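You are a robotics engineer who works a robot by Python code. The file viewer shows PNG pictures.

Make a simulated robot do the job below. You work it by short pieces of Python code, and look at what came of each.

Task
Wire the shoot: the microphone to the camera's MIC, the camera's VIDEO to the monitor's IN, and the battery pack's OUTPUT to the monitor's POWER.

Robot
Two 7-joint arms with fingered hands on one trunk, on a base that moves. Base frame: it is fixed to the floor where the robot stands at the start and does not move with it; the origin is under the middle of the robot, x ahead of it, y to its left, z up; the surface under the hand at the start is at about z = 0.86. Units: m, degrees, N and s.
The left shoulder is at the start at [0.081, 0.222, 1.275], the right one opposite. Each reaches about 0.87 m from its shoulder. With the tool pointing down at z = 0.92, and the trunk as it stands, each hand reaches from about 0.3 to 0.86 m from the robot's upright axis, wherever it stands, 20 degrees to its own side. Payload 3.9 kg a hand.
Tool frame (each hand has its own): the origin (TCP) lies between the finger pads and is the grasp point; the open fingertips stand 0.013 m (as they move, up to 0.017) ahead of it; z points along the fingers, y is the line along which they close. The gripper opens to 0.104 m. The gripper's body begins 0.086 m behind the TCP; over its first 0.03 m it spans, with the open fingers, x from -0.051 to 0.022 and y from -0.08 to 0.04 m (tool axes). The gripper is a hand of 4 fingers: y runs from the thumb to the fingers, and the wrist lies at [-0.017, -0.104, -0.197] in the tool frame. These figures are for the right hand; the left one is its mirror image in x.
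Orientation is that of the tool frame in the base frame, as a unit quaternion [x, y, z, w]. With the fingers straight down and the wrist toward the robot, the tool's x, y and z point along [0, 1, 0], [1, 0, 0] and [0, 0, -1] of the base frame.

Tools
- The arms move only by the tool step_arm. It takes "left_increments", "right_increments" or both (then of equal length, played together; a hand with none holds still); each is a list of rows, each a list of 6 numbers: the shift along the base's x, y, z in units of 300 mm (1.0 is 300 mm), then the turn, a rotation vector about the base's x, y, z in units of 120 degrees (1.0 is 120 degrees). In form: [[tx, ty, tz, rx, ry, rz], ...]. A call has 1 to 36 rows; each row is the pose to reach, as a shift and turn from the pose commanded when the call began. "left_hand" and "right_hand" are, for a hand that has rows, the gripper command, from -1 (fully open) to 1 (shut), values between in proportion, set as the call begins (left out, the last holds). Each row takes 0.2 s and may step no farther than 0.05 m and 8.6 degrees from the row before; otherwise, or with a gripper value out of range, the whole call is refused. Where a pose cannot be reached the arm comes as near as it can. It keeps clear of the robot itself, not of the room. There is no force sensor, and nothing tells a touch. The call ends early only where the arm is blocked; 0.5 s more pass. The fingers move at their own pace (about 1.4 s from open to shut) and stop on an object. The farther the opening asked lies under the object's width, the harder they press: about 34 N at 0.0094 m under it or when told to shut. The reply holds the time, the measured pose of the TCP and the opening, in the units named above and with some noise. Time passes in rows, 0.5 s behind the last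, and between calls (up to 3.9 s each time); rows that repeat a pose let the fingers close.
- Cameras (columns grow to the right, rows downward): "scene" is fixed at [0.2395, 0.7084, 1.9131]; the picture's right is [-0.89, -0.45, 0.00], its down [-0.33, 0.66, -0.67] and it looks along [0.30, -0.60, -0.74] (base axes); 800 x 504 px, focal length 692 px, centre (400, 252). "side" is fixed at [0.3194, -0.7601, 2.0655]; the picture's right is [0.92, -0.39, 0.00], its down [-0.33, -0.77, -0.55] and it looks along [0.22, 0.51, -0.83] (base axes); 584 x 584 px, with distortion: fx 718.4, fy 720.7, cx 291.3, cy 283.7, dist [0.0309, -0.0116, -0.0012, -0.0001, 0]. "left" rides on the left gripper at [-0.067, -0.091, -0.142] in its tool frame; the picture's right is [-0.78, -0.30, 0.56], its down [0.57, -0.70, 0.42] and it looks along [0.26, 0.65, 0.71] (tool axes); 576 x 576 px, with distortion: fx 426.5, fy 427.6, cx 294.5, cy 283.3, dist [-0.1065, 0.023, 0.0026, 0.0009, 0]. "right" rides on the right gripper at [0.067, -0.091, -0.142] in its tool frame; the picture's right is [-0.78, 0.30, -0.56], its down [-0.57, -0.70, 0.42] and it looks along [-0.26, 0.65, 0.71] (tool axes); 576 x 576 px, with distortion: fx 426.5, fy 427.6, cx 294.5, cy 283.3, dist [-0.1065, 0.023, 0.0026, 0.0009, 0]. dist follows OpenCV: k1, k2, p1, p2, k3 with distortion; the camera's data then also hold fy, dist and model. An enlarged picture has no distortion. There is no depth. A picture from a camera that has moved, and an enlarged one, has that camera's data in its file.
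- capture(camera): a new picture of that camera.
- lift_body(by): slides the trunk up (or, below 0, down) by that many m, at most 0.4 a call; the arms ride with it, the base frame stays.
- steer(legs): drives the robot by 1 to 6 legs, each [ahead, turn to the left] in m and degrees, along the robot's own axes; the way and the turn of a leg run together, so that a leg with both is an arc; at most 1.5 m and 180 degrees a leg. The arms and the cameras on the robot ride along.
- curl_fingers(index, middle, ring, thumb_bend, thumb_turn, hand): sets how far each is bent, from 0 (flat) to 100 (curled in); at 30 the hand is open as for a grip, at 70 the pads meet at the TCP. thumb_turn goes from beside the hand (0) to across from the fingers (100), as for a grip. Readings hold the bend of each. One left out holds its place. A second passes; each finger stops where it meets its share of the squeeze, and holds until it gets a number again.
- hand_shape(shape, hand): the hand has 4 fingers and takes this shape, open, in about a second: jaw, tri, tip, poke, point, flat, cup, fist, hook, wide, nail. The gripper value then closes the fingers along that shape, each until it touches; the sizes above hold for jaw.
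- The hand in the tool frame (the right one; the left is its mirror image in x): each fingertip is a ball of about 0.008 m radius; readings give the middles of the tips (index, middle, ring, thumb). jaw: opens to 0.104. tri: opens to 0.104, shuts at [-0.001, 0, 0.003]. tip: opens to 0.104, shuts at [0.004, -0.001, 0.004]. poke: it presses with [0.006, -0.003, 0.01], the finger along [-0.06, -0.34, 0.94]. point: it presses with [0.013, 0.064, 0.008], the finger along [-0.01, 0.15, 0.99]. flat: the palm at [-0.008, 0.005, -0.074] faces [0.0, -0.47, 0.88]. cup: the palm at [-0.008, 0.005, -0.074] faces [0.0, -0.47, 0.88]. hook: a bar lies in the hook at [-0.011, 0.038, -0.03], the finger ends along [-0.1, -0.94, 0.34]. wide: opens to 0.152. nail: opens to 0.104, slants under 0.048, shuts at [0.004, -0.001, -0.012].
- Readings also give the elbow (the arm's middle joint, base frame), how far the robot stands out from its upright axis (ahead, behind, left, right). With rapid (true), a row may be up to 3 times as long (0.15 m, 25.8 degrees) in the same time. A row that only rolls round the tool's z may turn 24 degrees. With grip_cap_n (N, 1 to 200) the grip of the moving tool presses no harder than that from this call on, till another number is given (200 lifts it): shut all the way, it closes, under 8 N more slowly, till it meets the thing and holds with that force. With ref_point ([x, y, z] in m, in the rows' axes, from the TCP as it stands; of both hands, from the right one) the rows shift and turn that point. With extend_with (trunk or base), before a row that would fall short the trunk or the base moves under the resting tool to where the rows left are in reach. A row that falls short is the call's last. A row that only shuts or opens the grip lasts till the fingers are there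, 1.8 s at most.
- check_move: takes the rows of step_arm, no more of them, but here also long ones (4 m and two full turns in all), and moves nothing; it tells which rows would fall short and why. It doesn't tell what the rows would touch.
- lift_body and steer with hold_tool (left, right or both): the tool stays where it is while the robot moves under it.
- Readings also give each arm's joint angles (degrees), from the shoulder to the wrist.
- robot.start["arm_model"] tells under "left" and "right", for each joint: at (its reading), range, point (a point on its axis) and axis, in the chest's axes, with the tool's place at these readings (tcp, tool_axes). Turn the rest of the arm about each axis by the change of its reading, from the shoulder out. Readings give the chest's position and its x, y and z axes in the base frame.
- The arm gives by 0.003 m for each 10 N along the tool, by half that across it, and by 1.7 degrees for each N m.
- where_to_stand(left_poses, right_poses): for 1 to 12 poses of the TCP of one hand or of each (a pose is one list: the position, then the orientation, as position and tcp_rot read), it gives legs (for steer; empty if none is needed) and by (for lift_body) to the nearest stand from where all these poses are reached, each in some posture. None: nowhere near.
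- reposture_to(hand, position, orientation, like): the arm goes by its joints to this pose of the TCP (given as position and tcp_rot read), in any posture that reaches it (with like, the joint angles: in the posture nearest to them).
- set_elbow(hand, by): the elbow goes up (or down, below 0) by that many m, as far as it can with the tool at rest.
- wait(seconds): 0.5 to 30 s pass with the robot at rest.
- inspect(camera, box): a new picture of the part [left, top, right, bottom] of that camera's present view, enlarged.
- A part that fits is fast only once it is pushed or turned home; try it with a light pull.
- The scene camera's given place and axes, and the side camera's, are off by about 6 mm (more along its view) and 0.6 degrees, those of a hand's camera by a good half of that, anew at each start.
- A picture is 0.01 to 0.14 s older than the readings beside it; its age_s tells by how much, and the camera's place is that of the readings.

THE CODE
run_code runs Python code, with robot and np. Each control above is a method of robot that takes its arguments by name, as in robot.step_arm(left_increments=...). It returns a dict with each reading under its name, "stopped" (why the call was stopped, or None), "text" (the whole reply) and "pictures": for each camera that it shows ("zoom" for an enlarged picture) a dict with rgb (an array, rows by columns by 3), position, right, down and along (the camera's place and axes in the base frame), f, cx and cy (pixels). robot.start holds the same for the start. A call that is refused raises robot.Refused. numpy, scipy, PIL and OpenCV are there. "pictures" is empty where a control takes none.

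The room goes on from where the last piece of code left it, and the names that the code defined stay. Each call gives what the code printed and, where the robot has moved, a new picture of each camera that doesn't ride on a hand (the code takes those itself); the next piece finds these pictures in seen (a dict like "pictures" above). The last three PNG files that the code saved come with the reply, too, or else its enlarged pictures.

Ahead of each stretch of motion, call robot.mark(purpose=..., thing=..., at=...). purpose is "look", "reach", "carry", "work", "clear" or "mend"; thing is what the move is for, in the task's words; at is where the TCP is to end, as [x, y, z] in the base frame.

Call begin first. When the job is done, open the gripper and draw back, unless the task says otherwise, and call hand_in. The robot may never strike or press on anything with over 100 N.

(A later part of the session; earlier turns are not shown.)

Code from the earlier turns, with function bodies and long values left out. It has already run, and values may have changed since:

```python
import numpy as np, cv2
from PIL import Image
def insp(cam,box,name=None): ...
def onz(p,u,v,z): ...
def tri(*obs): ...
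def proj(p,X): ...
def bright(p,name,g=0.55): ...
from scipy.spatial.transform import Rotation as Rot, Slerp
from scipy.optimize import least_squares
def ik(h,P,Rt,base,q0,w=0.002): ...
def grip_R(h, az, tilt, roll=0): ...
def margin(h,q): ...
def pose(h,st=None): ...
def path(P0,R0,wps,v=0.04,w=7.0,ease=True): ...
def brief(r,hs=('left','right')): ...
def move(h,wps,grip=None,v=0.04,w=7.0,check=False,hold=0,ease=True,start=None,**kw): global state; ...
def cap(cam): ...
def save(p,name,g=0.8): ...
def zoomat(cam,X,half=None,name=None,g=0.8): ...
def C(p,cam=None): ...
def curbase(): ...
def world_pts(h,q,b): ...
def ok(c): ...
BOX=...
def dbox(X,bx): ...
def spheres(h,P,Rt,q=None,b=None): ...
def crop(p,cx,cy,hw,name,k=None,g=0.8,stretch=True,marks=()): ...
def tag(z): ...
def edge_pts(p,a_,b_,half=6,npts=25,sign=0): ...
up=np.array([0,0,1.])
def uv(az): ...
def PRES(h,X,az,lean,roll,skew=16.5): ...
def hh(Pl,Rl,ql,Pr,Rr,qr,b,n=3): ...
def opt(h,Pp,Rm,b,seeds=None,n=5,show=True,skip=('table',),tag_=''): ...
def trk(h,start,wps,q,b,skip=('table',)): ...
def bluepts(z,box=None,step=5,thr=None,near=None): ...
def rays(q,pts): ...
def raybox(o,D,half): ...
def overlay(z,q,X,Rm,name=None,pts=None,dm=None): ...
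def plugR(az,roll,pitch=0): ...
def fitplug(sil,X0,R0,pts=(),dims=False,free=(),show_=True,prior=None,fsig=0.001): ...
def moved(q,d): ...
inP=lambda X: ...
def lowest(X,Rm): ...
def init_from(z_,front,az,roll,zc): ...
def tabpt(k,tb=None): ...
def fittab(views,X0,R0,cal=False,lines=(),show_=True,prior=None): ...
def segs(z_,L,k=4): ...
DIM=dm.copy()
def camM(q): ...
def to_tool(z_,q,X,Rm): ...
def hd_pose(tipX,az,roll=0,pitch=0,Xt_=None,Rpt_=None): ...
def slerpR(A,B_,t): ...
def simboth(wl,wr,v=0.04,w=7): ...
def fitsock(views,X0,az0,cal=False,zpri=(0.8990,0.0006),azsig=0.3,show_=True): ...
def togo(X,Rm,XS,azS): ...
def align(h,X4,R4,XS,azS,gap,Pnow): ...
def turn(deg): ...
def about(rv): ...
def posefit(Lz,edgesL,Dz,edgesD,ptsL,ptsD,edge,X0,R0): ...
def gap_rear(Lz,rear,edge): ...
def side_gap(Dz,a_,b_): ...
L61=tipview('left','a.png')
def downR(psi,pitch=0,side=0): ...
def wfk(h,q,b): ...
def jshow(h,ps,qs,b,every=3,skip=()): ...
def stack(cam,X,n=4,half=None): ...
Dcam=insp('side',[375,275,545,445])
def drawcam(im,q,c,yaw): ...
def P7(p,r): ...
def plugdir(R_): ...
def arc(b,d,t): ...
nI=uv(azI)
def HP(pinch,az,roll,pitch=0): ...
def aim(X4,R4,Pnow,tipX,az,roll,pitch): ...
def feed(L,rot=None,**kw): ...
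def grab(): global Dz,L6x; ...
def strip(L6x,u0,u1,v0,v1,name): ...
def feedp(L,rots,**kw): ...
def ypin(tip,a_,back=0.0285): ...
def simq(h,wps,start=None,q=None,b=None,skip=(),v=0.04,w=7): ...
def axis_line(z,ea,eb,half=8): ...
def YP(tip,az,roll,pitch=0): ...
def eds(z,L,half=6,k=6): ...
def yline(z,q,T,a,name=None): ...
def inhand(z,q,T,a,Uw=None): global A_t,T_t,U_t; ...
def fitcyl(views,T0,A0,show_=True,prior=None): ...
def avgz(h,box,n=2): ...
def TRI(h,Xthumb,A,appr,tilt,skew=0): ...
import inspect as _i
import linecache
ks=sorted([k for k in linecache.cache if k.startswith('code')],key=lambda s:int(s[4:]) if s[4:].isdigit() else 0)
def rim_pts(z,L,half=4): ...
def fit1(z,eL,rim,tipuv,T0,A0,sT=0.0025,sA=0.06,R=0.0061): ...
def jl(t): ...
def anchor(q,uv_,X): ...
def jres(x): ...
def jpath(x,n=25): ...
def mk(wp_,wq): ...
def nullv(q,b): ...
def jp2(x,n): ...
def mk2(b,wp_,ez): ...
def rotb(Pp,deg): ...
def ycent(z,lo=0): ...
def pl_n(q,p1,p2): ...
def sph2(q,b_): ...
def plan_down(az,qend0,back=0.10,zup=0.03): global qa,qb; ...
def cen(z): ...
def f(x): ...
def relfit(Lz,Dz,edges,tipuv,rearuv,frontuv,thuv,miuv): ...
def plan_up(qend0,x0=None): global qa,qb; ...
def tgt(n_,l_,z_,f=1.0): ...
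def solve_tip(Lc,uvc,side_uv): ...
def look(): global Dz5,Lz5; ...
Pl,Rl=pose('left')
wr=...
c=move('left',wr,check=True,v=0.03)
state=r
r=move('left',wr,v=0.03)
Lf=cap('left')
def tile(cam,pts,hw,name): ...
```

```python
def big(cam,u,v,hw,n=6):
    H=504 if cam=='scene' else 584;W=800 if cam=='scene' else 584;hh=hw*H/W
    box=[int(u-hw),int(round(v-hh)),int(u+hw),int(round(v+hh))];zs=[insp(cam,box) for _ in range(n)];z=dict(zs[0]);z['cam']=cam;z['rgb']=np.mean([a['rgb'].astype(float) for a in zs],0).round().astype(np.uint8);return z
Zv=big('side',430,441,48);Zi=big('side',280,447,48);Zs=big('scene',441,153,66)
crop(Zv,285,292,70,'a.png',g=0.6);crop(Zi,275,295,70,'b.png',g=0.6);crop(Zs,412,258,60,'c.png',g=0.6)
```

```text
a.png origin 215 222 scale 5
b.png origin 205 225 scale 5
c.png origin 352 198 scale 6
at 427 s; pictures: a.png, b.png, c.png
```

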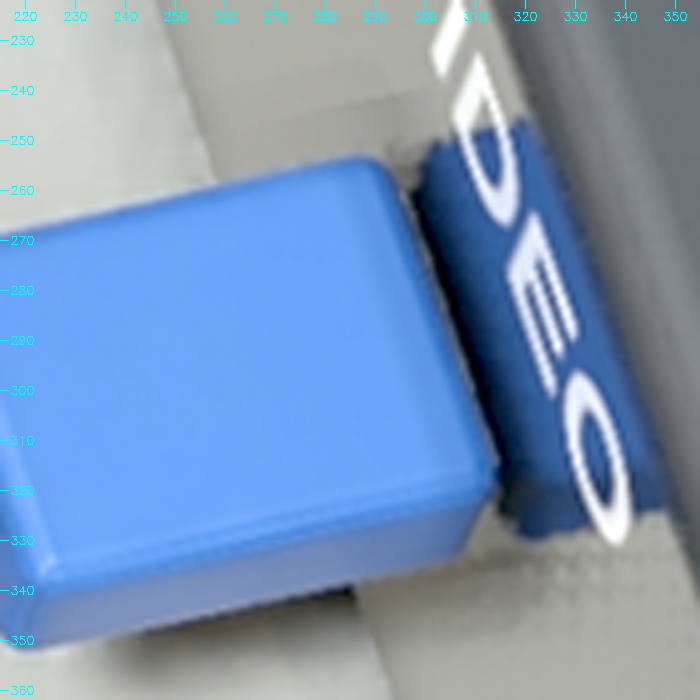

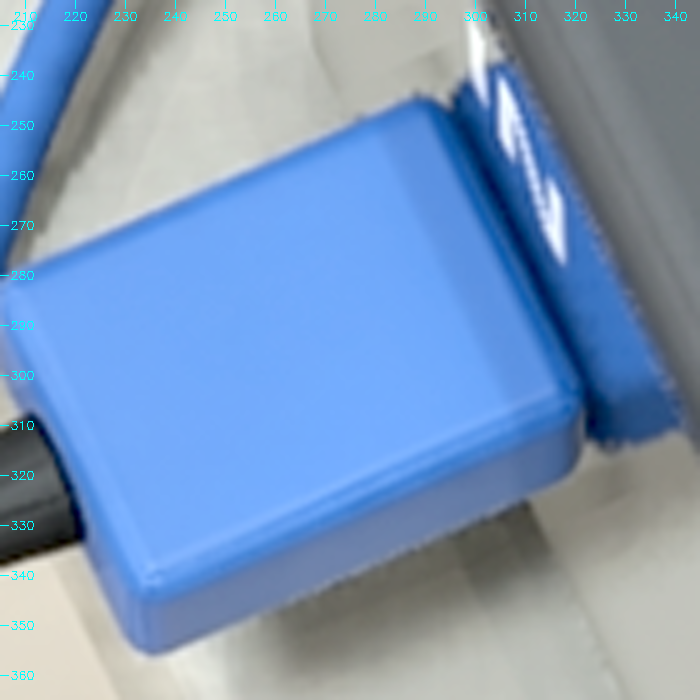

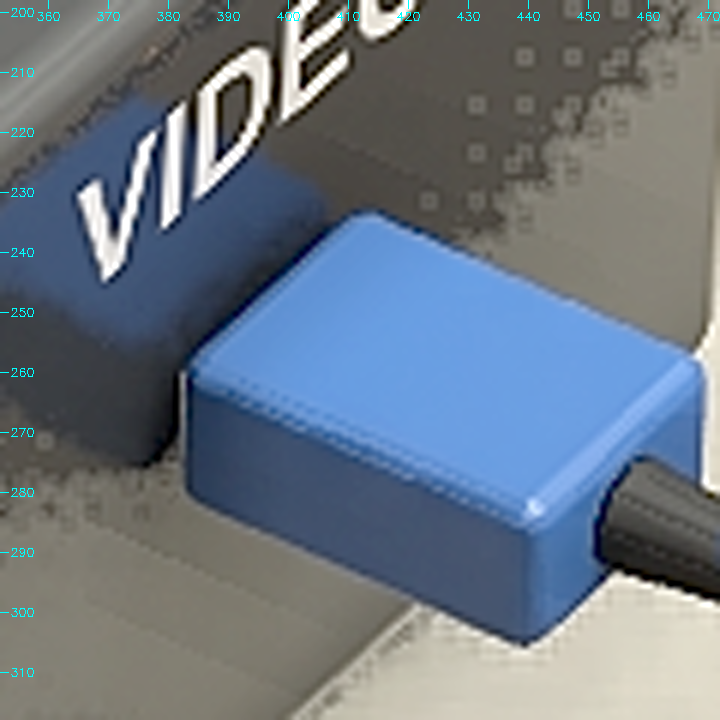

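```python
import re
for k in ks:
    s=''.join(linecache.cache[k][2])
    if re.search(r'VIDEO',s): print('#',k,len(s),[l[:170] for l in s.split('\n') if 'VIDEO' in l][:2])
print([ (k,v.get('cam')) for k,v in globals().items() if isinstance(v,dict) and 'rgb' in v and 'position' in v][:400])
crop(Zs,425,235,70,'a.png',g=0.7)
```

```text
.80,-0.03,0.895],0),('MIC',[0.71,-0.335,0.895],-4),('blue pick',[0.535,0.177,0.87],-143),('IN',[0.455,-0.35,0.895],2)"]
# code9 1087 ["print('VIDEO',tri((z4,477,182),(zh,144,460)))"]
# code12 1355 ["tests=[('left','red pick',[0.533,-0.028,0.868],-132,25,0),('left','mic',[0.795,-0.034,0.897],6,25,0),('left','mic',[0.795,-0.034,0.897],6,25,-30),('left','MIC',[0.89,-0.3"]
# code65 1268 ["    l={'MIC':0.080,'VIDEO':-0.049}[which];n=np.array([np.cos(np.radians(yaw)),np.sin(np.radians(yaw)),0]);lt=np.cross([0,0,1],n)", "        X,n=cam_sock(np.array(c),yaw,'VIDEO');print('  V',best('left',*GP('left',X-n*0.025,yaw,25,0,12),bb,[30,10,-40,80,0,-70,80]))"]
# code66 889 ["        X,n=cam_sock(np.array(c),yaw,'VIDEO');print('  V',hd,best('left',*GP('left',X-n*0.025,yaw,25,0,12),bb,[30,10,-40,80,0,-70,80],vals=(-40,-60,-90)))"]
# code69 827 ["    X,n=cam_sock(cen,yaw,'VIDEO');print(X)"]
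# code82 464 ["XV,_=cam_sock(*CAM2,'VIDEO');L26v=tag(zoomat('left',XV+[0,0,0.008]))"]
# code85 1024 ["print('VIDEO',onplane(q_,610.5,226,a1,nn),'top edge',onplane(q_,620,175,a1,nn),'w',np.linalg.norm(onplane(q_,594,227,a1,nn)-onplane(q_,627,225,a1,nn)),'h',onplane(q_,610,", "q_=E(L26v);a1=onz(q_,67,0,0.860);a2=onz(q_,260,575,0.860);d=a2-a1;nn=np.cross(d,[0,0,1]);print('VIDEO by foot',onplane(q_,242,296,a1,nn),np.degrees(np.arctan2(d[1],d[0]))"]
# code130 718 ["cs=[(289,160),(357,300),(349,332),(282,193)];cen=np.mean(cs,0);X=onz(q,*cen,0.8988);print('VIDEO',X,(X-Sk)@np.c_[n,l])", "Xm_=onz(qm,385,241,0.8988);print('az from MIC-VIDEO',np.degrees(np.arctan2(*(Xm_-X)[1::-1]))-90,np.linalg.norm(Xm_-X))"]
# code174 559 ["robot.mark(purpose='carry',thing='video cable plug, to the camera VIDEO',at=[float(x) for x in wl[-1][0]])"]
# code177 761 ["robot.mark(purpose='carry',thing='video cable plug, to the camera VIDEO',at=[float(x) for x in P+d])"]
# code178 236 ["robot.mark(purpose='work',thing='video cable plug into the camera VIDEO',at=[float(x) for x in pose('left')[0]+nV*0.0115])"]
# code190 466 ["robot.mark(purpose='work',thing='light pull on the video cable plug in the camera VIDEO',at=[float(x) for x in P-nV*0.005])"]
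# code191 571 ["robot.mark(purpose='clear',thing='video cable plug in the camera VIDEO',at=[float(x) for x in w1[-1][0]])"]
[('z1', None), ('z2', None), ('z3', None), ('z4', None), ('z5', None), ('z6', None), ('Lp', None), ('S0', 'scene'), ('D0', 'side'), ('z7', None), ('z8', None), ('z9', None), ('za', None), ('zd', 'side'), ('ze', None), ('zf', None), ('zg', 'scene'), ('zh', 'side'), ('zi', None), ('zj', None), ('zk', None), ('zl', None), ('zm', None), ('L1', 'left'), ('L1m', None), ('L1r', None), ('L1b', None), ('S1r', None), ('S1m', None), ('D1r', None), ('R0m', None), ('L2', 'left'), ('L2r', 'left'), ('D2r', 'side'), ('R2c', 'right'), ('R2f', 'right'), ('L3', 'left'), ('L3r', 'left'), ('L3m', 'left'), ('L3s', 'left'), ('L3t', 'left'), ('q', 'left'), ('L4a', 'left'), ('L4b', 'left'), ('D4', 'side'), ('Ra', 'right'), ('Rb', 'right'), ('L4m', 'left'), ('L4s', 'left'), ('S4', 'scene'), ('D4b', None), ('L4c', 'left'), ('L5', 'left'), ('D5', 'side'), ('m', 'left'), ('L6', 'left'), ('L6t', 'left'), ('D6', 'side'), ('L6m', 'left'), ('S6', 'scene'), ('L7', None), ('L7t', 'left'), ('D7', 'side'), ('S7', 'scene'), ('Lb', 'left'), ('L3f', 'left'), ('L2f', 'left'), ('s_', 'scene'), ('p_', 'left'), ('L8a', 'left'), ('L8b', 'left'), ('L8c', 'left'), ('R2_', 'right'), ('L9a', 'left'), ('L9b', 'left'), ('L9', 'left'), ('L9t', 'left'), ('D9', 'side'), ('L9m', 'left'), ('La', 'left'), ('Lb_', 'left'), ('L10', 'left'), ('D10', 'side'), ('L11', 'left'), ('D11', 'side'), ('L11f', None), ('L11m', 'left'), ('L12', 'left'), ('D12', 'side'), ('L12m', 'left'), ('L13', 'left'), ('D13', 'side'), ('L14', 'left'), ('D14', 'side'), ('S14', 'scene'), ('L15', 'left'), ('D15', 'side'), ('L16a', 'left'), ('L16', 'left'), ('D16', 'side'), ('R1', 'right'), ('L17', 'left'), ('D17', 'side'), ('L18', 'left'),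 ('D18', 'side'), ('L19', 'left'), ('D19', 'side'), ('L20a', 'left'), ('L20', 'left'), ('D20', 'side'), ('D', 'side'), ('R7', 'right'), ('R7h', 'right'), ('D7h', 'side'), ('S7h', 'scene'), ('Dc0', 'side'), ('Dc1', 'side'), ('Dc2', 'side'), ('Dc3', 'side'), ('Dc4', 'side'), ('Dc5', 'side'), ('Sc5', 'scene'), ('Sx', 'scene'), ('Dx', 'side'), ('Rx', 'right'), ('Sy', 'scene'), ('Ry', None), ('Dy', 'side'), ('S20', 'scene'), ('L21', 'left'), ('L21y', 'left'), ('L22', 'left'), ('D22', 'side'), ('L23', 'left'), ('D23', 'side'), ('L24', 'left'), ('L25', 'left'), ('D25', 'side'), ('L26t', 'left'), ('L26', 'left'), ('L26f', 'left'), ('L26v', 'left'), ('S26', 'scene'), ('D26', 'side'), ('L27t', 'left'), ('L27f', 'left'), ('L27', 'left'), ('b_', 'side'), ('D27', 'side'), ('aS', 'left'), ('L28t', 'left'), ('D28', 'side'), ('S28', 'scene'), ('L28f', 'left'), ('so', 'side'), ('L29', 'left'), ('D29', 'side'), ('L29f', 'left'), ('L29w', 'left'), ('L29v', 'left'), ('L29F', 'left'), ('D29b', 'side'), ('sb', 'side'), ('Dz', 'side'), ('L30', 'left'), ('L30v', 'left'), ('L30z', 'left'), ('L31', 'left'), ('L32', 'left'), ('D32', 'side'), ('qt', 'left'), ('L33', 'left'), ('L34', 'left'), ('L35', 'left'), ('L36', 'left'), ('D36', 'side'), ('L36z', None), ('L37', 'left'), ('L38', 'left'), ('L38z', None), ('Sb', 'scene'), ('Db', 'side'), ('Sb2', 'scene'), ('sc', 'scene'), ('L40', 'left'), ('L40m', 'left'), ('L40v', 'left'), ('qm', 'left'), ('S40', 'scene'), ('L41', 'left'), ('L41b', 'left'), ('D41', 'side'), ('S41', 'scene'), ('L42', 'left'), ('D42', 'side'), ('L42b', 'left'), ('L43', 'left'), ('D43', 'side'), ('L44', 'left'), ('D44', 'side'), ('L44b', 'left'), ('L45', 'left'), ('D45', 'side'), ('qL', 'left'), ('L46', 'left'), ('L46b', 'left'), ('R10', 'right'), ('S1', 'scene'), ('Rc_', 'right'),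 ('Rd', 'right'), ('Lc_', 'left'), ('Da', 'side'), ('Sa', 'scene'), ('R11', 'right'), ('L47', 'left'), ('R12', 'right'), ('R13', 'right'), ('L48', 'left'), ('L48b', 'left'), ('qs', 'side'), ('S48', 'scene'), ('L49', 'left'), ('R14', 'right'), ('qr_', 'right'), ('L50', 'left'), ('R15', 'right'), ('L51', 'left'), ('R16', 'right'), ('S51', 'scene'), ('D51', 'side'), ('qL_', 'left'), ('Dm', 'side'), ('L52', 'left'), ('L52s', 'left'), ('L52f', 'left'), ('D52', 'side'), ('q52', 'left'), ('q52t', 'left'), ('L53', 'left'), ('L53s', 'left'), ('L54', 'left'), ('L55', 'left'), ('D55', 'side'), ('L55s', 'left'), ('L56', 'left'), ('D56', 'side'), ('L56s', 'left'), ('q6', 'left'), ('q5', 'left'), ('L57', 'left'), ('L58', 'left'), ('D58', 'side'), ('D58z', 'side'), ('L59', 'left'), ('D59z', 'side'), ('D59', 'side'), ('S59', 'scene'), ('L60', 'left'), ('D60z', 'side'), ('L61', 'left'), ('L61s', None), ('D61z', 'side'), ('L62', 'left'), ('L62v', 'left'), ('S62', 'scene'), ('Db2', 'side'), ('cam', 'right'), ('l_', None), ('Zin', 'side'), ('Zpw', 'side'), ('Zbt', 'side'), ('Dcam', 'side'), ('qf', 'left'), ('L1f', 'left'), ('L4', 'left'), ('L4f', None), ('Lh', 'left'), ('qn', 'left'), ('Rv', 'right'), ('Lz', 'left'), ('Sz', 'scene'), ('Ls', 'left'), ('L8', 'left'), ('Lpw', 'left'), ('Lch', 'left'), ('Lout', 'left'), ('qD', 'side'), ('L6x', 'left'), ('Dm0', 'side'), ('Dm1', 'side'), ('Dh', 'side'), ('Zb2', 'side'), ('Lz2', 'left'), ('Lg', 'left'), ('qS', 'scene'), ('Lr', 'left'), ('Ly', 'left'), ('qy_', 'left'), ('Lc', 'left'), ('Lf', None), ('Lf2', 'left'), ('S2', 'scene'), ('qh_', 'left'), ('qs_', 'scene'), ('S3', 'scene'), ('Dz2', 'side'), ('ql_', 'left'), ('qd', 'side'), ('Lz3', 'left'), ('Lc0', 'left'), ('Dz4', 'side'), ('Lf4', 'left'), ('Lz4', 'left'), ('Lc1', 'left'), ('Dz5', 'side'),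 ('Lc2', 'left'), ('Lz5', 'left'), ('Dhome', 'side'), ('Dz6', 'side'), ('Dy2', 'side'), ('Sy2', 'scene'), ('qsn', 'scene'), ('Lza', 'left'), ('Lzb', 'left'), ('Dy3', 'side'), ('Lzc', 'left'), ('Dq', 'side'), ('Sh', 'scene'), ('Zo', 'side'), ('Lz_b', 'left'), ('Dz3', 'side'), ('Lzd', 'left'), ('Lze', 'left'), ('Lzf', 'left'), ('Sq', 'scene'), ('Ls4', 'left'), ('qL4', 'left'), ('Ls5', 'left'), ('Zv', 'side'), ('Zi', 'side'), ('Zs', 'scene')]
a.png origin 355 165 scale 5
at 427 s; pictures: a.png
```

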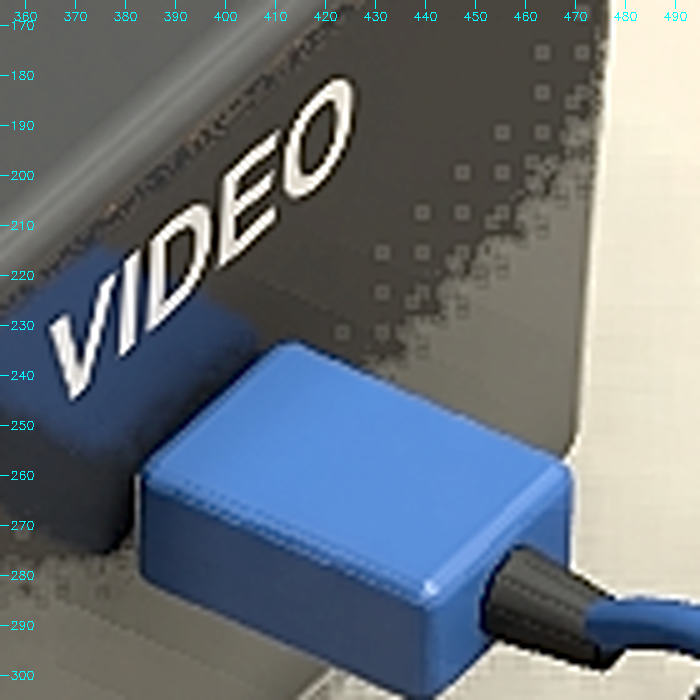

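```python
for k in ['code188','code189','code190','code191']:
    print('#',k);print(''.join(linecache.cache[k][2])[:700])
ims=[]
for nm in('D59z','D60z','D61z'):
    z=globals()[nm];im=z['rgb'].astype(int);m=((im[...,2]-im[...,0]>40)).astype(np.uint8);n,l,st_,c=cv2.connectedComponentsWithStats(cv2.morphologyEx(m,cv2.MORPH_OPEN,np.ones((15,15),np.uint8)));i=1+st_[1:,4].argmax();print(nm,z['f'],c[i])
    x,y=[int(v) for v in c[i]];x=min(max(x+10,70),513);y=min(max(y,70),513);ims.append(cv2.resize((255*(z['rgb'][y-70:y+70,x-70:x+70]/255)**0.6).astype(np.uint8),None,fx=3,fy=3,interpolation=cv2.INTER_CUBIC))
Image.fromarray(np.hstack(ims)).save('a.png');bright(Dcam,'b.png',0.6);bright(L61,'c.png',0.6)
```

```text
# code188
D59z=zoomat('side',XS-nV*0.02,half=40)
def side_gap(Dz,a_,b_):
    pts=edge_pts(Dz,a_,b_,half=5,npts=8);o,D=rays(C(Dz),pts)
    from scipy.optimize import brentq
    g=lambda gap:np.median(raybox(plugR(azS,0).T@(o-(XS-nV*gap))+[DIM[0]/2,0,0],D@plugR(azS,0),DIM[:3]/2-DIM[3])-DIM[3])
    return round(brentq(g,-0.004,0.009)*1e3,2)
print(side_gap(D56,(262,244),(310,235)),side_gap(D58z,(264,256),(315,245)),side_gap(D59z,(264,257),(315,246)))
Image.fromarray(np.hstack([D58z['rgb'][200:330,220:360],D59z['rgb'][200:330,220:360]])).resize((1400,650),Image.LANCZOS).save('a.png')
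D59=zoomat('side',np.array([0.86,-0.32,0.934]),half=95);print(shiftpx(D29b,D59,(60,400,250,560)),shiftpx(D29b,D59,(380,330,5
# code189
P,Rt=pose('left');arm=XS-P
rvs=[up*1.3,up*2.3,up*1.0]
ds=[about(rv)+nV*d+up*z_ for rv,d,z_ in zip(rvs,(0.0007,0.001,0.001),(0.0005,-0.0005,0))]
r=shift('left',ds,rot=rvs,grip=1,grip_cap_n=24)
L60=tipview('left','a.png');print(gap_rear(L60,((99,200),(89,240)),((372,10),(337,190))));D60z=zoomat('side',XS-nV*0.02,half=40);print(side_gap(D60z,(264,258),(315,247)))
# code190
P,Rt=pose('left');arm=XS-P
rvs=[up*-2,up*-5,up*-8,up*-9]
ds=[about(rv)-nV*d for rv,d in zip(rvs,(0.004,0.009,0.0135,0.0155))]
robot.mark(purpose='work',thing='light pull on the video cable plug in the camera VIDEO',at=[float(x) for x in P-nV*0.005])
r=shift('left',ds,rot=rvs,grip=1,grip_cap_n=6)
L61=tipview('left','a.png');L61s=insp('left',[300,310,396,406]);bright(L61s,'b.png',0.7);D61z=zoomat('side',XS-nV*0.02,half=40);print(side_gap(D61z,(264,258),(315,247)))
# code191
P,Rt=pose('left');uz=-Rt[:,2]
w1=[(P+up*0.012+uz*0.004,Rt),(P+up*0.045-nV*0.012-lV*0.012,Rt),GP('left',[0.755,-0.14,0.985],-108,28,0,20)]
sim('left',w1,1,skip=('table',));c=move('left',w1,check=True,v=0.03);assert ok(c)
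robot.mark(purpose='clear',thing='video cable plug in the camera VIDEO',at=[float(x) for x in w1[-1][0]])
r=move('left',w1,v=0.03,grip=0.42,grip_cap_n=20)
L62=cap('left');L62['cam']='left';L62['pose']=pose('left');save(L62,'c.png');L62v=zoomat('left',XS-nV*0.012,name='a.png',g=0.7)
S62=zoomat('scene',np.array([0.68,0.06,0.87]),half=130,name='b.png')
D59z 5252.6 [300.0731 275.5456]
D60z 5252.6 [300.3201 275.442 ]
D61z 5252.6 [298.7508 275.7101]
at 427 s; pictures: a.png, b.png, c.png
```

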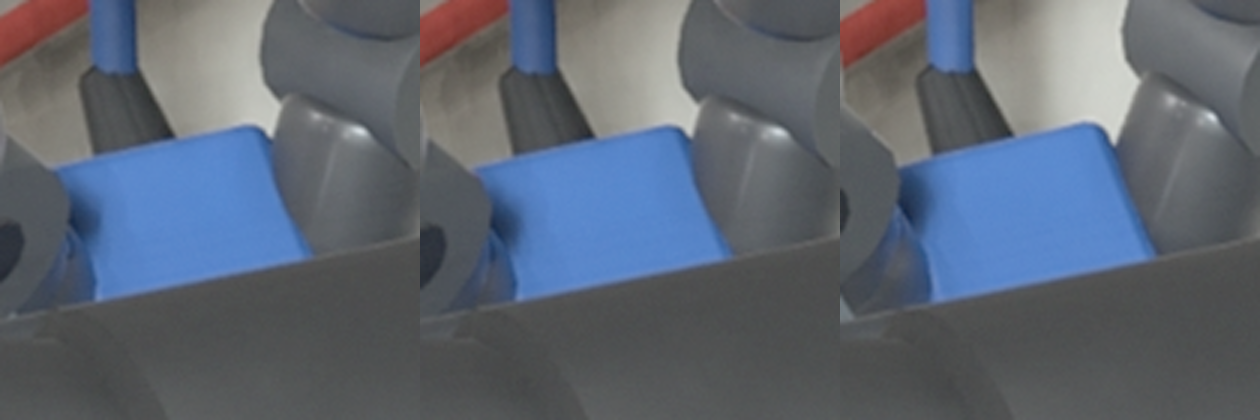

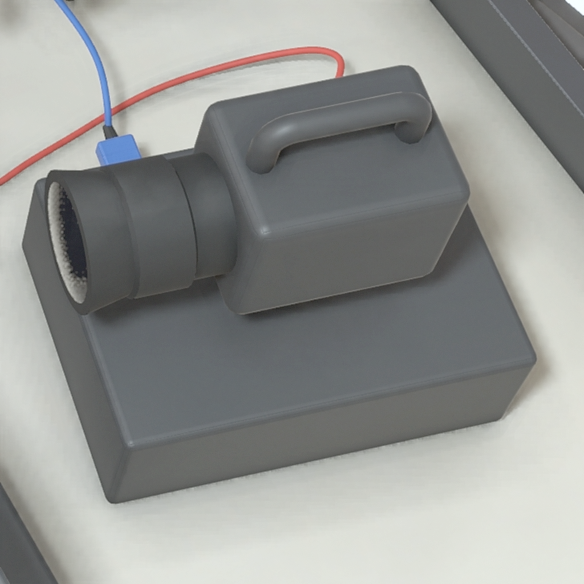

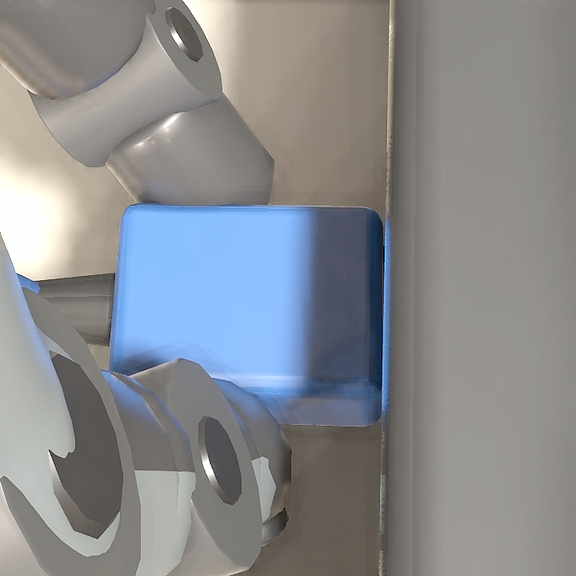

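```python
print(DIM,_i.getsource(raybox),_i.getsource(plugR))
def lettercen(z,c,r):
    g=z['rgb'].astype(float)[...,0];yy,xx=np.mgrid[:g.shape[0],:g.shape[1]];return g,yy,xx
crop(Zv,270,285,100,'a.png',g=0.6);crop(Zv,318,270,65,'b.png',g=0.8)
```

```text
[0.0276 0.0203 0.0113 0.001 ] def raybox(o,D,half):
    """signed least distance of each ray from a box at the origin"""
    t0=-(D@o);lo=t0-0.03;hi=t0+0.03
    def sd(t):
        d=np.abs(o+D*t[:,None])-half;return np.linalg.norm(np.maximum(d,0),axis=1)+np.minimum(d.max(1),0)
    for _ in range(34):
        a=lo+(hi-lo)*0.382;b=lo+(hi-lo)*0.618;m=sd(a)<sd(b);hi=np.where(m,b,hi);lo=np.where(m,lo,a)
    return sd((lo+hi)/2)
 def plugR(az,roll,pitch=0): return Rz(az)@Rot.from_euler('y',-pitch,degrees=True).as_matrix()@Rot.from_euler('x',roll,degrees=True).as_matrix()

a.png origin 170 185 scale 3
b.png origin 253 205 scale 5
at 427 s; pictures: a.png, b.png
```

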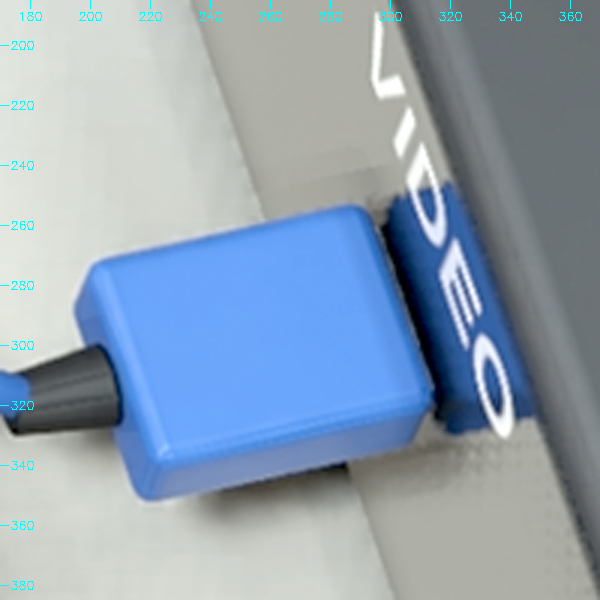

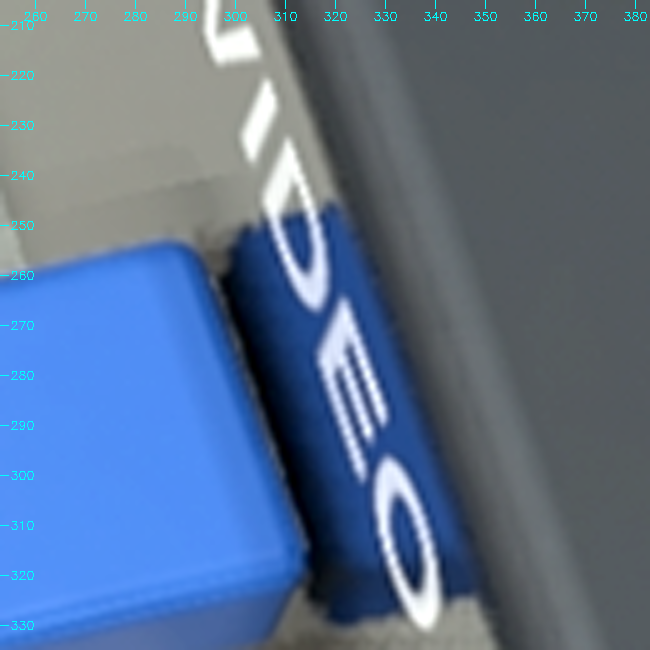

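```python
def comp_c(z,seed,th):
    g=z['rgb'].astype(float)[...,0];m=(g>th).astype(np.uint8);n,l,st_,c=cv2.connectedComponentsWithStats(m,connectivity=4);i=l[int(seed[1]),int(seed[0])];return c[i]+0.5,st_[i]
print(Zv['rgb'][229,305],Zv['rgb'][220,285],Zv['rgb'][290,310],Zs['rgb'][226,381],Zs['rgb'][205,430])
def ringc(z,c,th):
    g=z['rgb'].astype(float)[...,0];m=(g<th).astype(np.uint8);n,l,st_,cc=cv2.connectedComponentsWithStats(m,connectivity=4);i=l[int(c[1]),int(c[0])];return cc[i]+0.5,st_[i]
Iv=comp_c(Zv,(305,229),200);Ov=ringc(Zv,(334,313),130);Dv=ringc(Zv,(312,252),150);Is=comp_c(Zs,(381,226),110);Os=ringc(Zs,(418,193),110);Ds=ringc(Zs,(391,218),110)
for x in(Iv,Ov,Dv,Is,Os,Ds): print(x)
def blue_e(z,L):
    zz=dict(z);im=z['rgb'].astype(float);d=np.clip(im[...,2]-im[...,0],0,255);zz['rgb']=np.dstack([d]*3);return np.vstack([edge_pts(zz,a_,b_,half=4,npts=5) for a_,b_ in L])
ev=blue_e(Zv,[((210,270),(280,254.5)),((226,350.5),(295,336)),((196,295),(199,302)),((210,335),(213,344)),((198,279),(196,284))])
es=blue_e(Zs,[((420,236),(462,254.5)),((390,284),(430,302)),((469,262),(469,273)),((446,301),(451,296.5))])
evf=blue_e(Zv,[((296,266),(311,306))]);esf=blue_e(Zs,[((390,252),(406,238)),((383,264),(383,277))])
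qv=C(Zv);qsn=C(Zs);XO,res=tri((qv,*Ov[0]),(qsn,*Os[0]));qsn=anchor(qsn,Os[0],XO);qv=anchor(qv,Ov[0],XO);XI,res2=tri((qv,*Iv[0]),(qsn,*Is[0]));XD,res3=tri((qv,*Dv[0]),(qsn,*Ds[0]));print(XO,XI,XD,res,res2,res3)
eb=edge_pts(Zv,(236,195),(255,248),half=4,npts=6);eb2=edge_pts(Zv,(290,350),(300,378),half=4,npts=6);E=np.array([onz(qv,u,v,0.8597) for u,v in np.vstack([eb,eb2])]);azC=-np.degrees(np.arctan(np.polyfit(E[:,1],E[:,0],1)[0]));print('face az',azC);nC=uv(azC);print('letters along n',[(x-XO)@nC*1e3 for x in(XI,XD)])
def fitbox(E_list,X0,az0):
    RS=[rays(q_,e_) for q_,e_ in E_list]
    def f(x):
        R_=plugR(az0+x[3],x[4],x[5]);c=X0+x[:3]*1e-3;half=DIM[:3]/2+x[6]*1e-3-DIM[3]
        return np.r_[np.concatenate([raybox(R_.T@(o-c),D@R_,half)-DIM[3] for o,D in RS])/1.5e-4,x[4]/3,x[5]/3,x[6]/0.2]
    s=least_squares(f,np.zeros(7),diff_step=None,jac=lambda x:np.array([(f(x+np.eye(7)[i]*0.02)-f(x-np.eye(7)[i]*0.02))/0.04 for i in range(7)]).T);print('fit',s.x.round(2),'rms',np.sqrt(np.mean(s.fun**2)).round(2));return X0+s.x[:3]*1e-3,az0+s.x[3]
X0=tri((qv,255,300),(qsn,426,268))[0]
for EL in([(qv,ev),(qsn,es)],[(qv,np.vstack([ev,evf])),(qsn,np.vstack([es,esf]))]):
    cV,azV_=fitbox(EL,X0,azC);print('gap mm %.2f'%((((XO+XI+XD)/3-cV)@nC-DIM[0]/2)*1e3),azV_)
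```

```text
[212 216 212] [120 121 113] [12 18 30] [178 178 181] [32 30 26]
(array([305.0152, 228.8636]), array([302, 222,   6,  14,  33], dtype=int32))
(array([334.4495, 313.7121]), array([331, 303,   7,  21,  99], dtype=int32))
(array([312.7588, 251.7235]), array([309, 242,   7,  19,  85], dtype=int32))
(array([380.8125, 226.0625]), array([379, 215,   4,  21,  48], dtype=int32))
(array([418.5494, 192.6852]), array([414, 185,   9,  15,  81], dtype=int32))
(array([390.694 , 217.0373]), array([387, 210,   7,  16,  67], dtype=int32))
[ 0.7113 -0.456   0.9209] [ 0.7159 -0.4313  0.9208] [ 0.7147 -0.4379  0.9208] [0.0003, 0.0003] [0.0, 0.0] [0.0001, 0.0001]
face az -10.559350783377086
letters along n [np.float64(0.03877962599628613), np.float64(0.08603775620221514)]
fit [ 0.16 -0.38 -1.02  0.41  2.   -1.27  0.04] rms 1.02
gap mm 0.79 -10.154173979313608
fit [-0.13 -0.34 -0.94  0.08 -0.85 -1.19 -0.12] rms 1.15
gap mm 1.08 -10.475887964560929
at 427 s; pictures: none, as the robot has not moved
```

```python
Li=stack('left',np.array([0.467,-0.348,0.905]),4,half=48);bright(Li,'a.png',0.7);crop(Zi,265,290,100,'b.png',g=0.7)
Zr1=big('side',378,243,48);Zr2=big('side',406,374,48);Sr1=big('scene',307,254,66);Sr2=big('scene',407,183,66)
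def cc(z,u,v,h=40,k=5): return cv2.resize((255*(z['rgb'][v-h:v+h,u-h:u+h]/255)**0.6).astype(np.uint8),None,fx=k,fy=k,interpolation=cv2.INTER_CUBIC)
Image.fromarray(np.vstack([np.hstack([cc(Zr1,303,286),cc(Zr2,308,288)]),np.hstack([cc(Sr1,387,257),cc(Sr2,393,253)])])).save('c.png')
```

```text
b.png origin 165 190 scale 3
at 427 s; pictures: a.png, b.png, c.png
```

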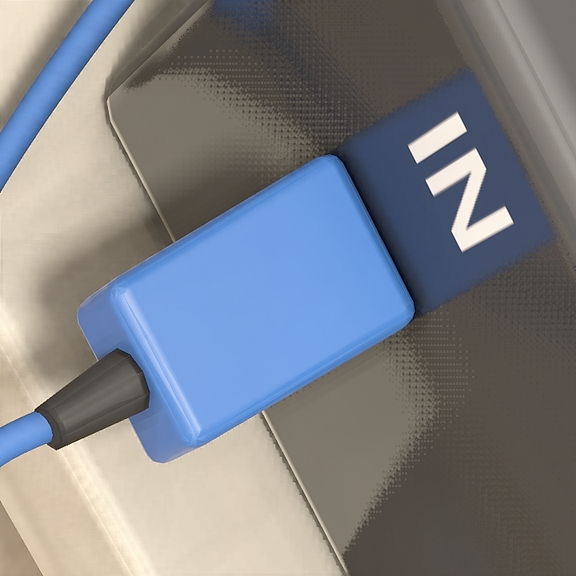

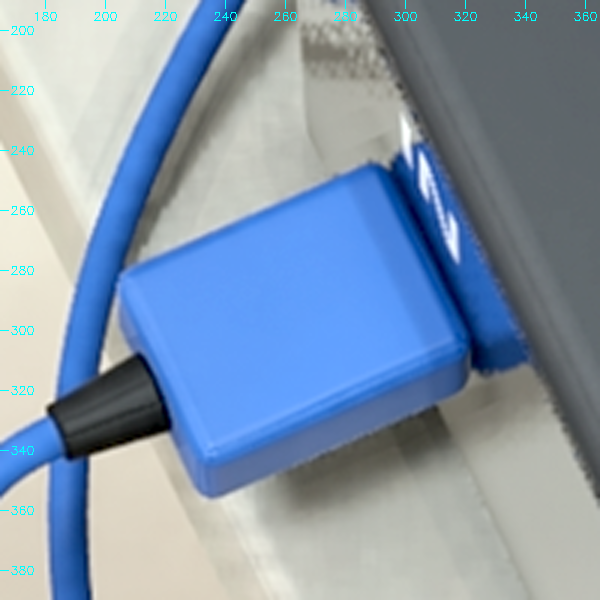

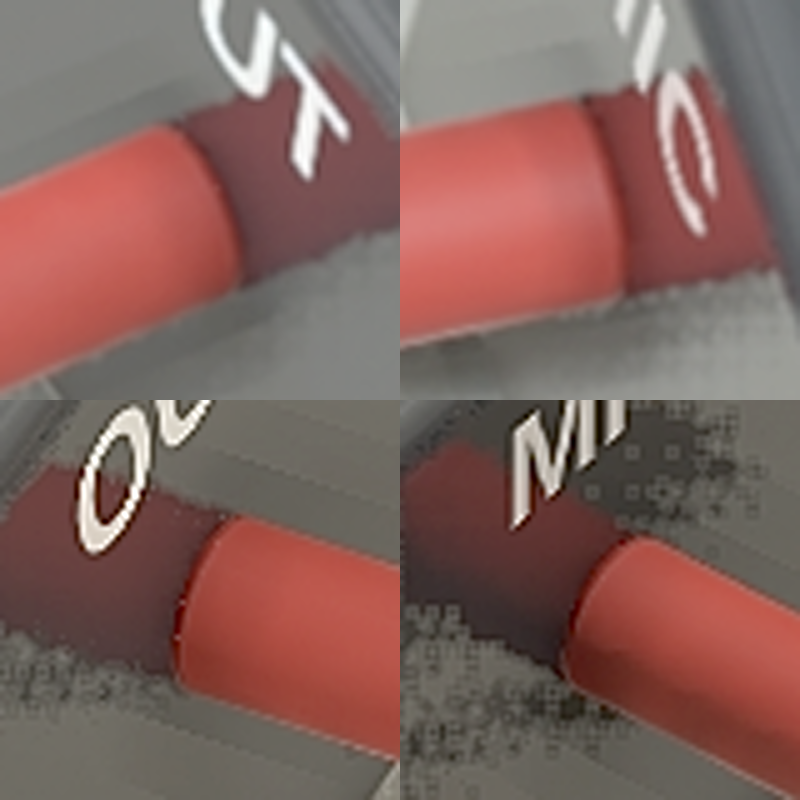

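```python
lC=np.cross(up,nC);FC=np.c_[nC,lC,up];XrV=cV-nC*DIM[0]/2;print('rear face',XrV)
BOX['cam']=(np.array([0.7989,-0.4138]),-10.5,[0.078,0.108],0.86,0.934);print('camera face check',dbox(XO,BOX['cam']),dbox(XO-nC*0.005,BOX['cam']))
Dm_=cap('side');Dm_['cam']='side';print('monitor rear corner',onz(C(Dm_),412,484,0.93),'screen top',onz(C(Dm_),313,352,1.11),onz(C(Dm_),322,348,1.11),onz(C(Dm_),380,488,1.11),onz(C(Dm_),393,482,1.11))
tipP=np.array([-0.013,0.063,0.0])
def PK(X,yaw,tilt,roll): 
    R_=grip_R('left',yaw,tilt,roll);return X-R_@tipP,R_
def sphP(q,b_):
    p,r_=wfk('left',q,b_);S=spheres('left',p,r_,q,b_);W=world_pts('left',q,b_)
    for k,v,rr in(('tip',tipP,0.009),('dip',[-0.013,0.06,-0.02],0.011),('idxpip',[-0.012,0.052,-0.046],0.012),('midpip',[0.011,0.027,-0.034],0.012),('ringpip',[0.035,0.027,-0.034],0.012),('ringdip',[0.033,0,-0.028],0.012),('middip',[0.011,0,-0.025],0.012),('thumb',[-0.011,-0.03,-0.05],0.018)): S[k]=(p+r_@np.array(v),rr)
    S['upper']=((W[2]+W[3])/2,0.06);return p,r_,S
def clr(q,b_,n=4): return sorted((round(float(dbox(X,bx)-rr),3),k,bn) for k,(X,rr) in sphP(q,b_)[2].items() for bn,bx in BOX.items() if bn not in('blue','yel2'))[:n]
Xt=XrV+FC@np.array([-0.0080,0.0113,0.0046]);b=curbase();ql=np.array(state['left_joint angles'])
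print(np.round(grip_R('left',2,10,-47),2),np.round(pose('left')[1],2))
for adv in(0,0.08):
  bb=arc(b,adv,0)
  for yaw,tilt,roll in((-10,0,-47),(-10,0,-60),(5,0,-47),(5,-8,-55),(15,-5,-50),(-10,-10,-55)):
    q_,e=ik('left',*PK(Xt,yaw,tilt,roll),bb,[70,40,-90,50,-100,60,10]);print(adv,yaw,tilt,roll,np.round(q_).astype(int),'e %.4f'%e,np.round(world_pts('left',q_,bb)[3],2),clr(q_,bb,3))
```

```text
rear face [ 0.6859 -0.4363  0.9002]
camera face check 0.00044977949216395974 0.005449776809615281
monitor rear corner [ 0.6393 -0.5002  0.93  ] screen top [ 0.5472 -0.3069  1.11  ] [ 0.5625 -0.3061  1.11  ] [ 0.5463 -0.5297  1.11  ] [ 0.5661 -0.5293  1.11  ]
[[-0.98 -0.02  0.2 ]
 [-0.16  0.68 -0.71]
 [-0.12 -0.73 -0.67]] [[-0.98 -0.02  0.19]
 [-0.16  0.7  -0.7 ]
 [-0.12 -0.72 -0.69]]
0 -10 0 -47 [ 65  38 -75  31 -82  63 -42] e 0.0001 [ 0.52 -0.09  1.27] [(0.01, 'ringpip', 'mon'), (0.015, 'midpip', 'mon'), (0.026, 'dip', 'cam')]
0 -10 0 -60 [ 56  49 -69  47 -78  51 -44] e 0.0001 [ 0.55 -0.03  1.26] [(0.009, 'ringpip', 'mon'), (0.016, 'midpip', 'mon'), (0.026, 'dip', 'cam')]
0 5 0 -47 [ 66  37 -76  30 -84  62 -25] e 0.0001 [ 0.52 -0.1   1.27] [(0.01, 'ringpip', 'mon'), (0.015, 'midpip', 'mon'), (0.026, 'ringdip', 'mon')]
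0 5 -8 -55 [ 60  44 -70  38 -78  57 -36] e 0.0001 [ 0.54 -0.06  1.26] [(0.013, 'ringpip', 'mon'), (0.019, 'midpip', 'mon'), (0.026, 'hcam', 'camh')]
0 15 -5 -50 [ 64  39 -74  33 -82  59 -20] e 0.0000 [ 0.53 -0.08  1.27] [(0.013, 'ringpip', 'mon'), (0.018, 'midpip', 'mon'), (0.026, 'idxpip', 'mon')]
0 -10 -10 -55 [ 60  39 -67  27 -74  65 -60] e 0.0001 [ 0.53 -0.08  1.25] [(0.013, 'hcam', 'camh'), (0.014, 'ringpip', 'mon'), (0.019, 'idxpip', 'cam')]
0.08 -10 0 -47 [ 61  57 -80  65 -85  57 -25] e 0.0000 [ 0.61 -0.08  1.29] [(0.01, 'ringpip', 'mon'), (0.015, 'midpip', 'mon'), (0.026, 'dip', 'cam')]
0.08 -10 0 -60 [ 52  65 -74  74 -81  44 -31] e 0.0000 [ 0.62 -0.02  1.28] [(0.009, 'ringpip', 'mon'), (0.016, 'midpip', 'mon'), (0.026, 'dip', 'cam')]
0.08 5 0 -47 [ 63  56 -82  65 -87  56  -8] e 0.0000 [ 0.61 -0.08  1.3 ] [(0.01, 'ringpip', 'mon'), (0.015, 'midpip', 'mon'), (0.026, 'ringdip', 'mon')]
0.08 5 -8 -55 [ 55  61 -75  68 -80  50 -22] e 0.0000 [ 0.62 -0.04  1.28] [(0.013, 'ringpip', 'mon'), (0.019, 'midpip', 'mon'), (0.026, 'hcam', 'camh')]
0.08 15 -5 -50 [ 61  58 -80  66 -85  53  -4] e 0.0000 [ 0.62 -0.07  1.29] [(0.013, 'ringpip', 'mon'), (0.018, 'midpip', 'mon'), (0.026, 'idxpip', 'mon')]
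0.08 -10 -10 -55 [ 53  59 -70  63 -75  57 -45] e 0.0000 [ 0.62 -0.05  1.27] [(0.013, 'hcam', 'camh'), (0.014, 'ringpip', 'mon'), (0.019, 'idxpip', 'cam')]
at 427 s; pictures: none, as the robot has not moved
```

```python
BOX['scr']=([0.557,-0.417],0.3,[0.014,0.118],0.93,1.112)
YW,TL,RL_=3,-3,-54
dpush=FC@np.array([1,-0.25,-0.10]);dpush/=np.linalg.norm(dpush)
preV=PK(Xt-dpush*0.009,YW,TL,RL_);hiV=PK(Xt-dpush*0.009+np.array([0.0,0.018,0.05]),YW,TL,RL_)
qa=ql.copy();qb,e=ik('left',*hiV,b,[60,45,-71,45,-80,56,-30]);print(np.round(qb),e)
OB=('bat','bath','mon','scr','cam','camb','camh','panel','lens')
def jres(x):
    Q=jp2(x,17);G=[sphP(q,b) for q in Q];P_=np.array([g[2]['tip'][0] for g in G]);R_=Rot.from_matrix(np.array([g[1] for g in G]))
    out=[np.diff(P_,axis=0).ravel()/0.025,(R_[1:]*R_[:-1].inv()).as_rotvec().ravel()/np.radians(6),np.diff(Q,axis=0).ravel()/20,(G[-1][0]-hiV[0])/0.001,Rot.from_matrix(G[-1][1]@hiV[1].T).as_rotvec()/0.005]
    pen=[nullv((Q[i]+Q[i+1])/2,b)@(Q[i+1]-Q[i])/0.8 for i in range(len(Q)-1)]
    for q,g in zip(Q[1:-1],G[1:-1]):
        for bn in OB: pen.append(max(0,0.032-min(dbox(X,BOX[bn])-rr for X,rr in g[2].values()))/0.002)
        pen+=[max(0,12-margin('left',q))/1.5,max(0,g[2]['elbow'][0][2]-1.33)/0.005]
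    return np.concatenate(out+[pen])
# first guess from hand-picked via points
via=[PK(np.array(p_),YW,TL,r_) for p_,r_ in(([0.40,-0.29,1.02],-52),([0.48,-0.245,1.065],-56),([0.57,-0.235,1.075],-58),([0.65,-0.26,1.05],-58),([0.675,-0.34,1.0],-56))]+[hiV]
ps=path(*pose('left'),via);Q0=[ql]
for p,r_ in ps: Q0.append(ik('left',p,r_,b,Q0[-1])[0])
for q_ in Q0[::2]: print(np.round(q_).astype(int),np.round(sphP(q_,b)[2]['tip'][0],3),np.round(world_pts('left',q_,b)[3],2),clr(q_,b,2))
```

```text
[ 62.  55. -72.  57. -83.  59. -22.] 1.4438559939434239e-05
[  51   28  -58   98 -133   96   45] [ 0.316 -0.352  0.958] [ 0.49 -0.08  1.19] [(0.134, 'elbow', 'bath'), (0.148, 'fore0.50', 'scr')]
[  47   39  -53  109 -128   93   40] [ 0.345 -0.327  0.985] [ 0.52 -0.04  1.2 ] [(0.133, 'tip', 'mon'), (0.138, 'dip', 'mon')]
[  39   56  -42  119 -116   86   28] [ 0.399 -0.291  1.019] [0.56 0.05 1.23] [(0.101, 'tip', 'bat'), (0.104, 'dip', 'bat')]
[  31   71  -31  125 -106   80   20] [ 0.454 -0.254  1.056] [0.57 0.12 1.27] [(0.084, 'tip', 'bat'), (0.087, 'thumb', 'scr')]
[ 20  82 -20 120 -96  72   6] [ 0.526 -0.237  1.072] [0.57 0.17 1.31] [(0.055, 'middip', 'scr'), (0.055, 'tip', 'scr')]
[ 17  83 -17 108 -91  70  -8] [ 0.602 -0.239  1.07 ] [0.56 0.18 1.31] [(0.043, 'middip', 'scr'), (0.045, 'ringdip', 'scr')]
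[ 26  73 -24  92 -96  73 -17] [ 0.66  -0.275  1.04 ] [0.57 0.14 1.28] [(0.035, 'ringdip', 'scr'), (0.042, 'ringpip', 'scr')]
[  38   60  -32   76 -103   74  -20] [ 0.675 -0.338  1.001] [0.57 0.06 1.25] [(0.044, 'palm', 'scr'), (0.045, 'ringk', 'scr')]
[  46   49  -37   60 -108   72  -23] [ 0.673 -0.392  0.964] [ 0.55 -0.    1.23] [(0.037, 'tip', 'mon'), (0.041, 'palm', 'scr')]
at 427 s; pictures: none, as the robot has not moved
```

```python
wv=via+[preV];ps=path(*pose('left'),wv,0.035,7);q_=ql;worst=[]
for p,r_ in ps+[PK(Xt+dpush*0.003,YW,TL,RL_)]:
    q_,e=ik('left',p,r_,b,q_);worst+=clr(q_,b,40)
wb={}
for d_,k_,bn in worst: wb[(bn,'arm' if k_[:4] in('fore','elbo','j6','wris','uppe') else 'hand')]=min(wb.get((bn,'arm' if k_[:4] in('fore','elbo','j6','wris','uppe') else 'hand'),(9,)),(d_,k_))
print(np.round(q_),sorted((v,k) for k,v in wb.items())[:9])
c=move('left',wv,check=True,v=0.035)
```

```text
[  51.   37.  -39.   39. -110.   66.  -32.] [((0.011, 'ringpip'), ('mon', 'hand')), ((0.025, 'dip'), ('cam', 'hand')), ((0.035, 'hcam'), ('camh', 'hand')), ((0.035, 'ringdip'), ('scr', 'hand')), ((0.035, 'tip'), ('table', 'hand')), ((0.038, 'hcam'), ('camb', 'hand')), ((0.044, 'wrist'), ('scr', 'arm')), ((0.052, 'tip'), ('bath', 'hand')), ((0.058, 'thumb'), ('lens', 'hand'))]
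20 rows: every row is in reach
left fingertips at the last pose, as now bent (base frame): [[0.671, -0.445, 0.933], [0.651, -0.445, 0.934], [0.633, -0.416, 0.994], [0.663, -0.473, 0.974]]
at 427 s; pictures: scene, side
```

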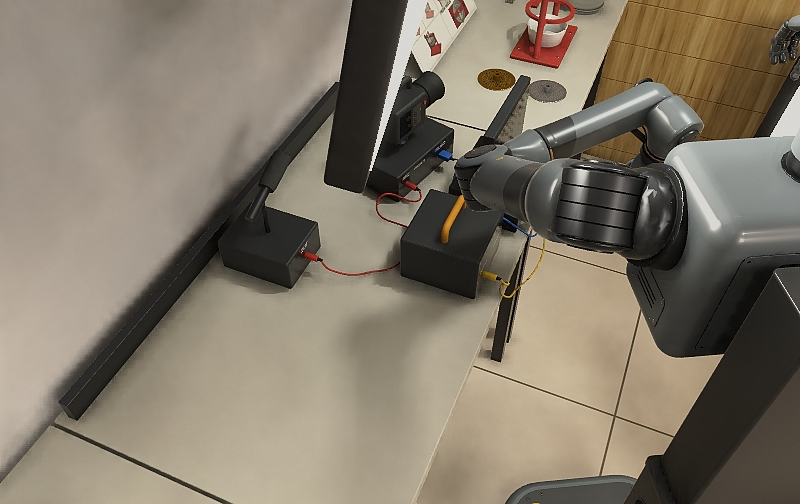

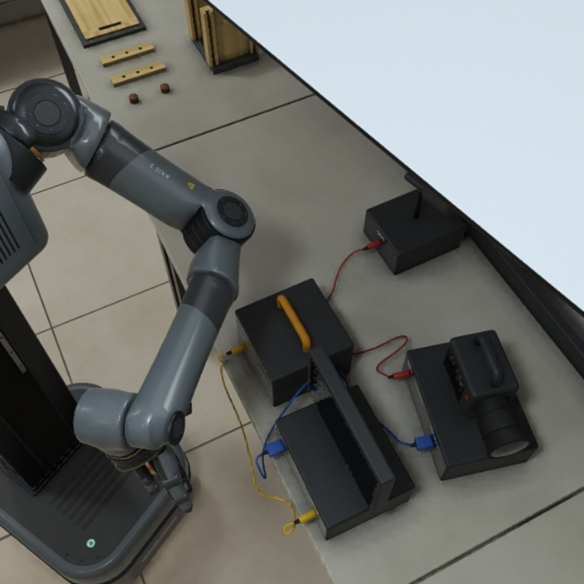

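```python
robot.mark(purpose='mend',thing='video cable plug in the camera VIDEO, to press it fully home',at=[float(x) for x in PK(Xt,YW,TL,RL_)[0]])
r=robot.hand_shape(shape='point',hand='left');state=r;print(r['left_fingertips'],r['left_bend'])
tipP=np.array(r['left_fingertips'][0])
via=[PK(np.array(p_),YW,TL,r_) for p_,r_ in(([0.40,-0.29,1.02],-52),([0.48,-0.245,1.065],-56),([0.57,-0.235,1.075],-58),([0.65,-0.26,1.05],-58),([0.675,-0.34,1.0],-56),([0.674,-0.40,0.955],-54))]
abV=PK(Xt-dpush*0.005+np.array([0,0.002,0.016]),YW,TL,RL_);wv=via+[abV]
c=move('left',wv,check=True,v=0.035);assert ok(c)
r=move('left',wv,v=0.035);print(r['left_fingertips'])
Zv2=big('side',430,441,48,4);Zs2=big('scene',441,153,66,4);Pl,Rl=pose('left');Xf=Pl+Rl@tipP;print('tip from the rear face',(Xf-XrV)@FC*1e3)
sv=qv['position']-C(Zv)['position'];ss=qsn['position']-C(Zs)['position']
crop(Zv2,220,280,110,'a.png',g=0.6,marks=[proj(moved(C(Zv2),sv),Xf),proj(moved(C(Zv2),sv),Xt)]);crop(Zs2,440,250,110,'b.png',g=0.6,marks=[proj(moved(C(Zs2),ss),Xf)])
Lf=cap('left');Lf['cam']='left';save(Lf,'c.png',0.7)
```

```text
[[-0.0131, 0.0638, -0.0006], [0.0111, -0.0075, -0.0515], [0.0291, -0.0097, -0.0567], [-0.0195, 0.0315, -0.0257]] [28.0, 97.0, 97.0, 96.0, 84.0]
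20 rows: every row is in reach
left fingertips at the last pose, as now bent (base frame): [[0.677, -0.418, 0.919], [0.655, -0.419, 1.008], [0.637, -0.416, 1.014], [0.685, -0.416, 0.96]]
t 433.9 stopped None base [0.0649, 0.0239, -57.2] chest z 1.34
  left [0.6651, -0.4574, 0.9717] [-0.012, 0.89, -0.455, -0.013] open 0.0959 q [50.4, 42.0, -42.0, 45.8, -106.8, 66.6, -28.6] elbow [0.5348, -0.0435, 1.2274]
[[-0.0127, 0.0629, -0.0004], [0.0112, -0.007, -0.0561], [0.0301, -0.01, -0.0606], [-0.0187, 0.0302, -0.026]]
tip from the rear face [-12.7229  14.8253  19.6815]
a.png origin 110 170 scale 3
b.png origin 330 140 scale 3
at 434 s; pictures: scene, side, a.png, b.png, c.png
```

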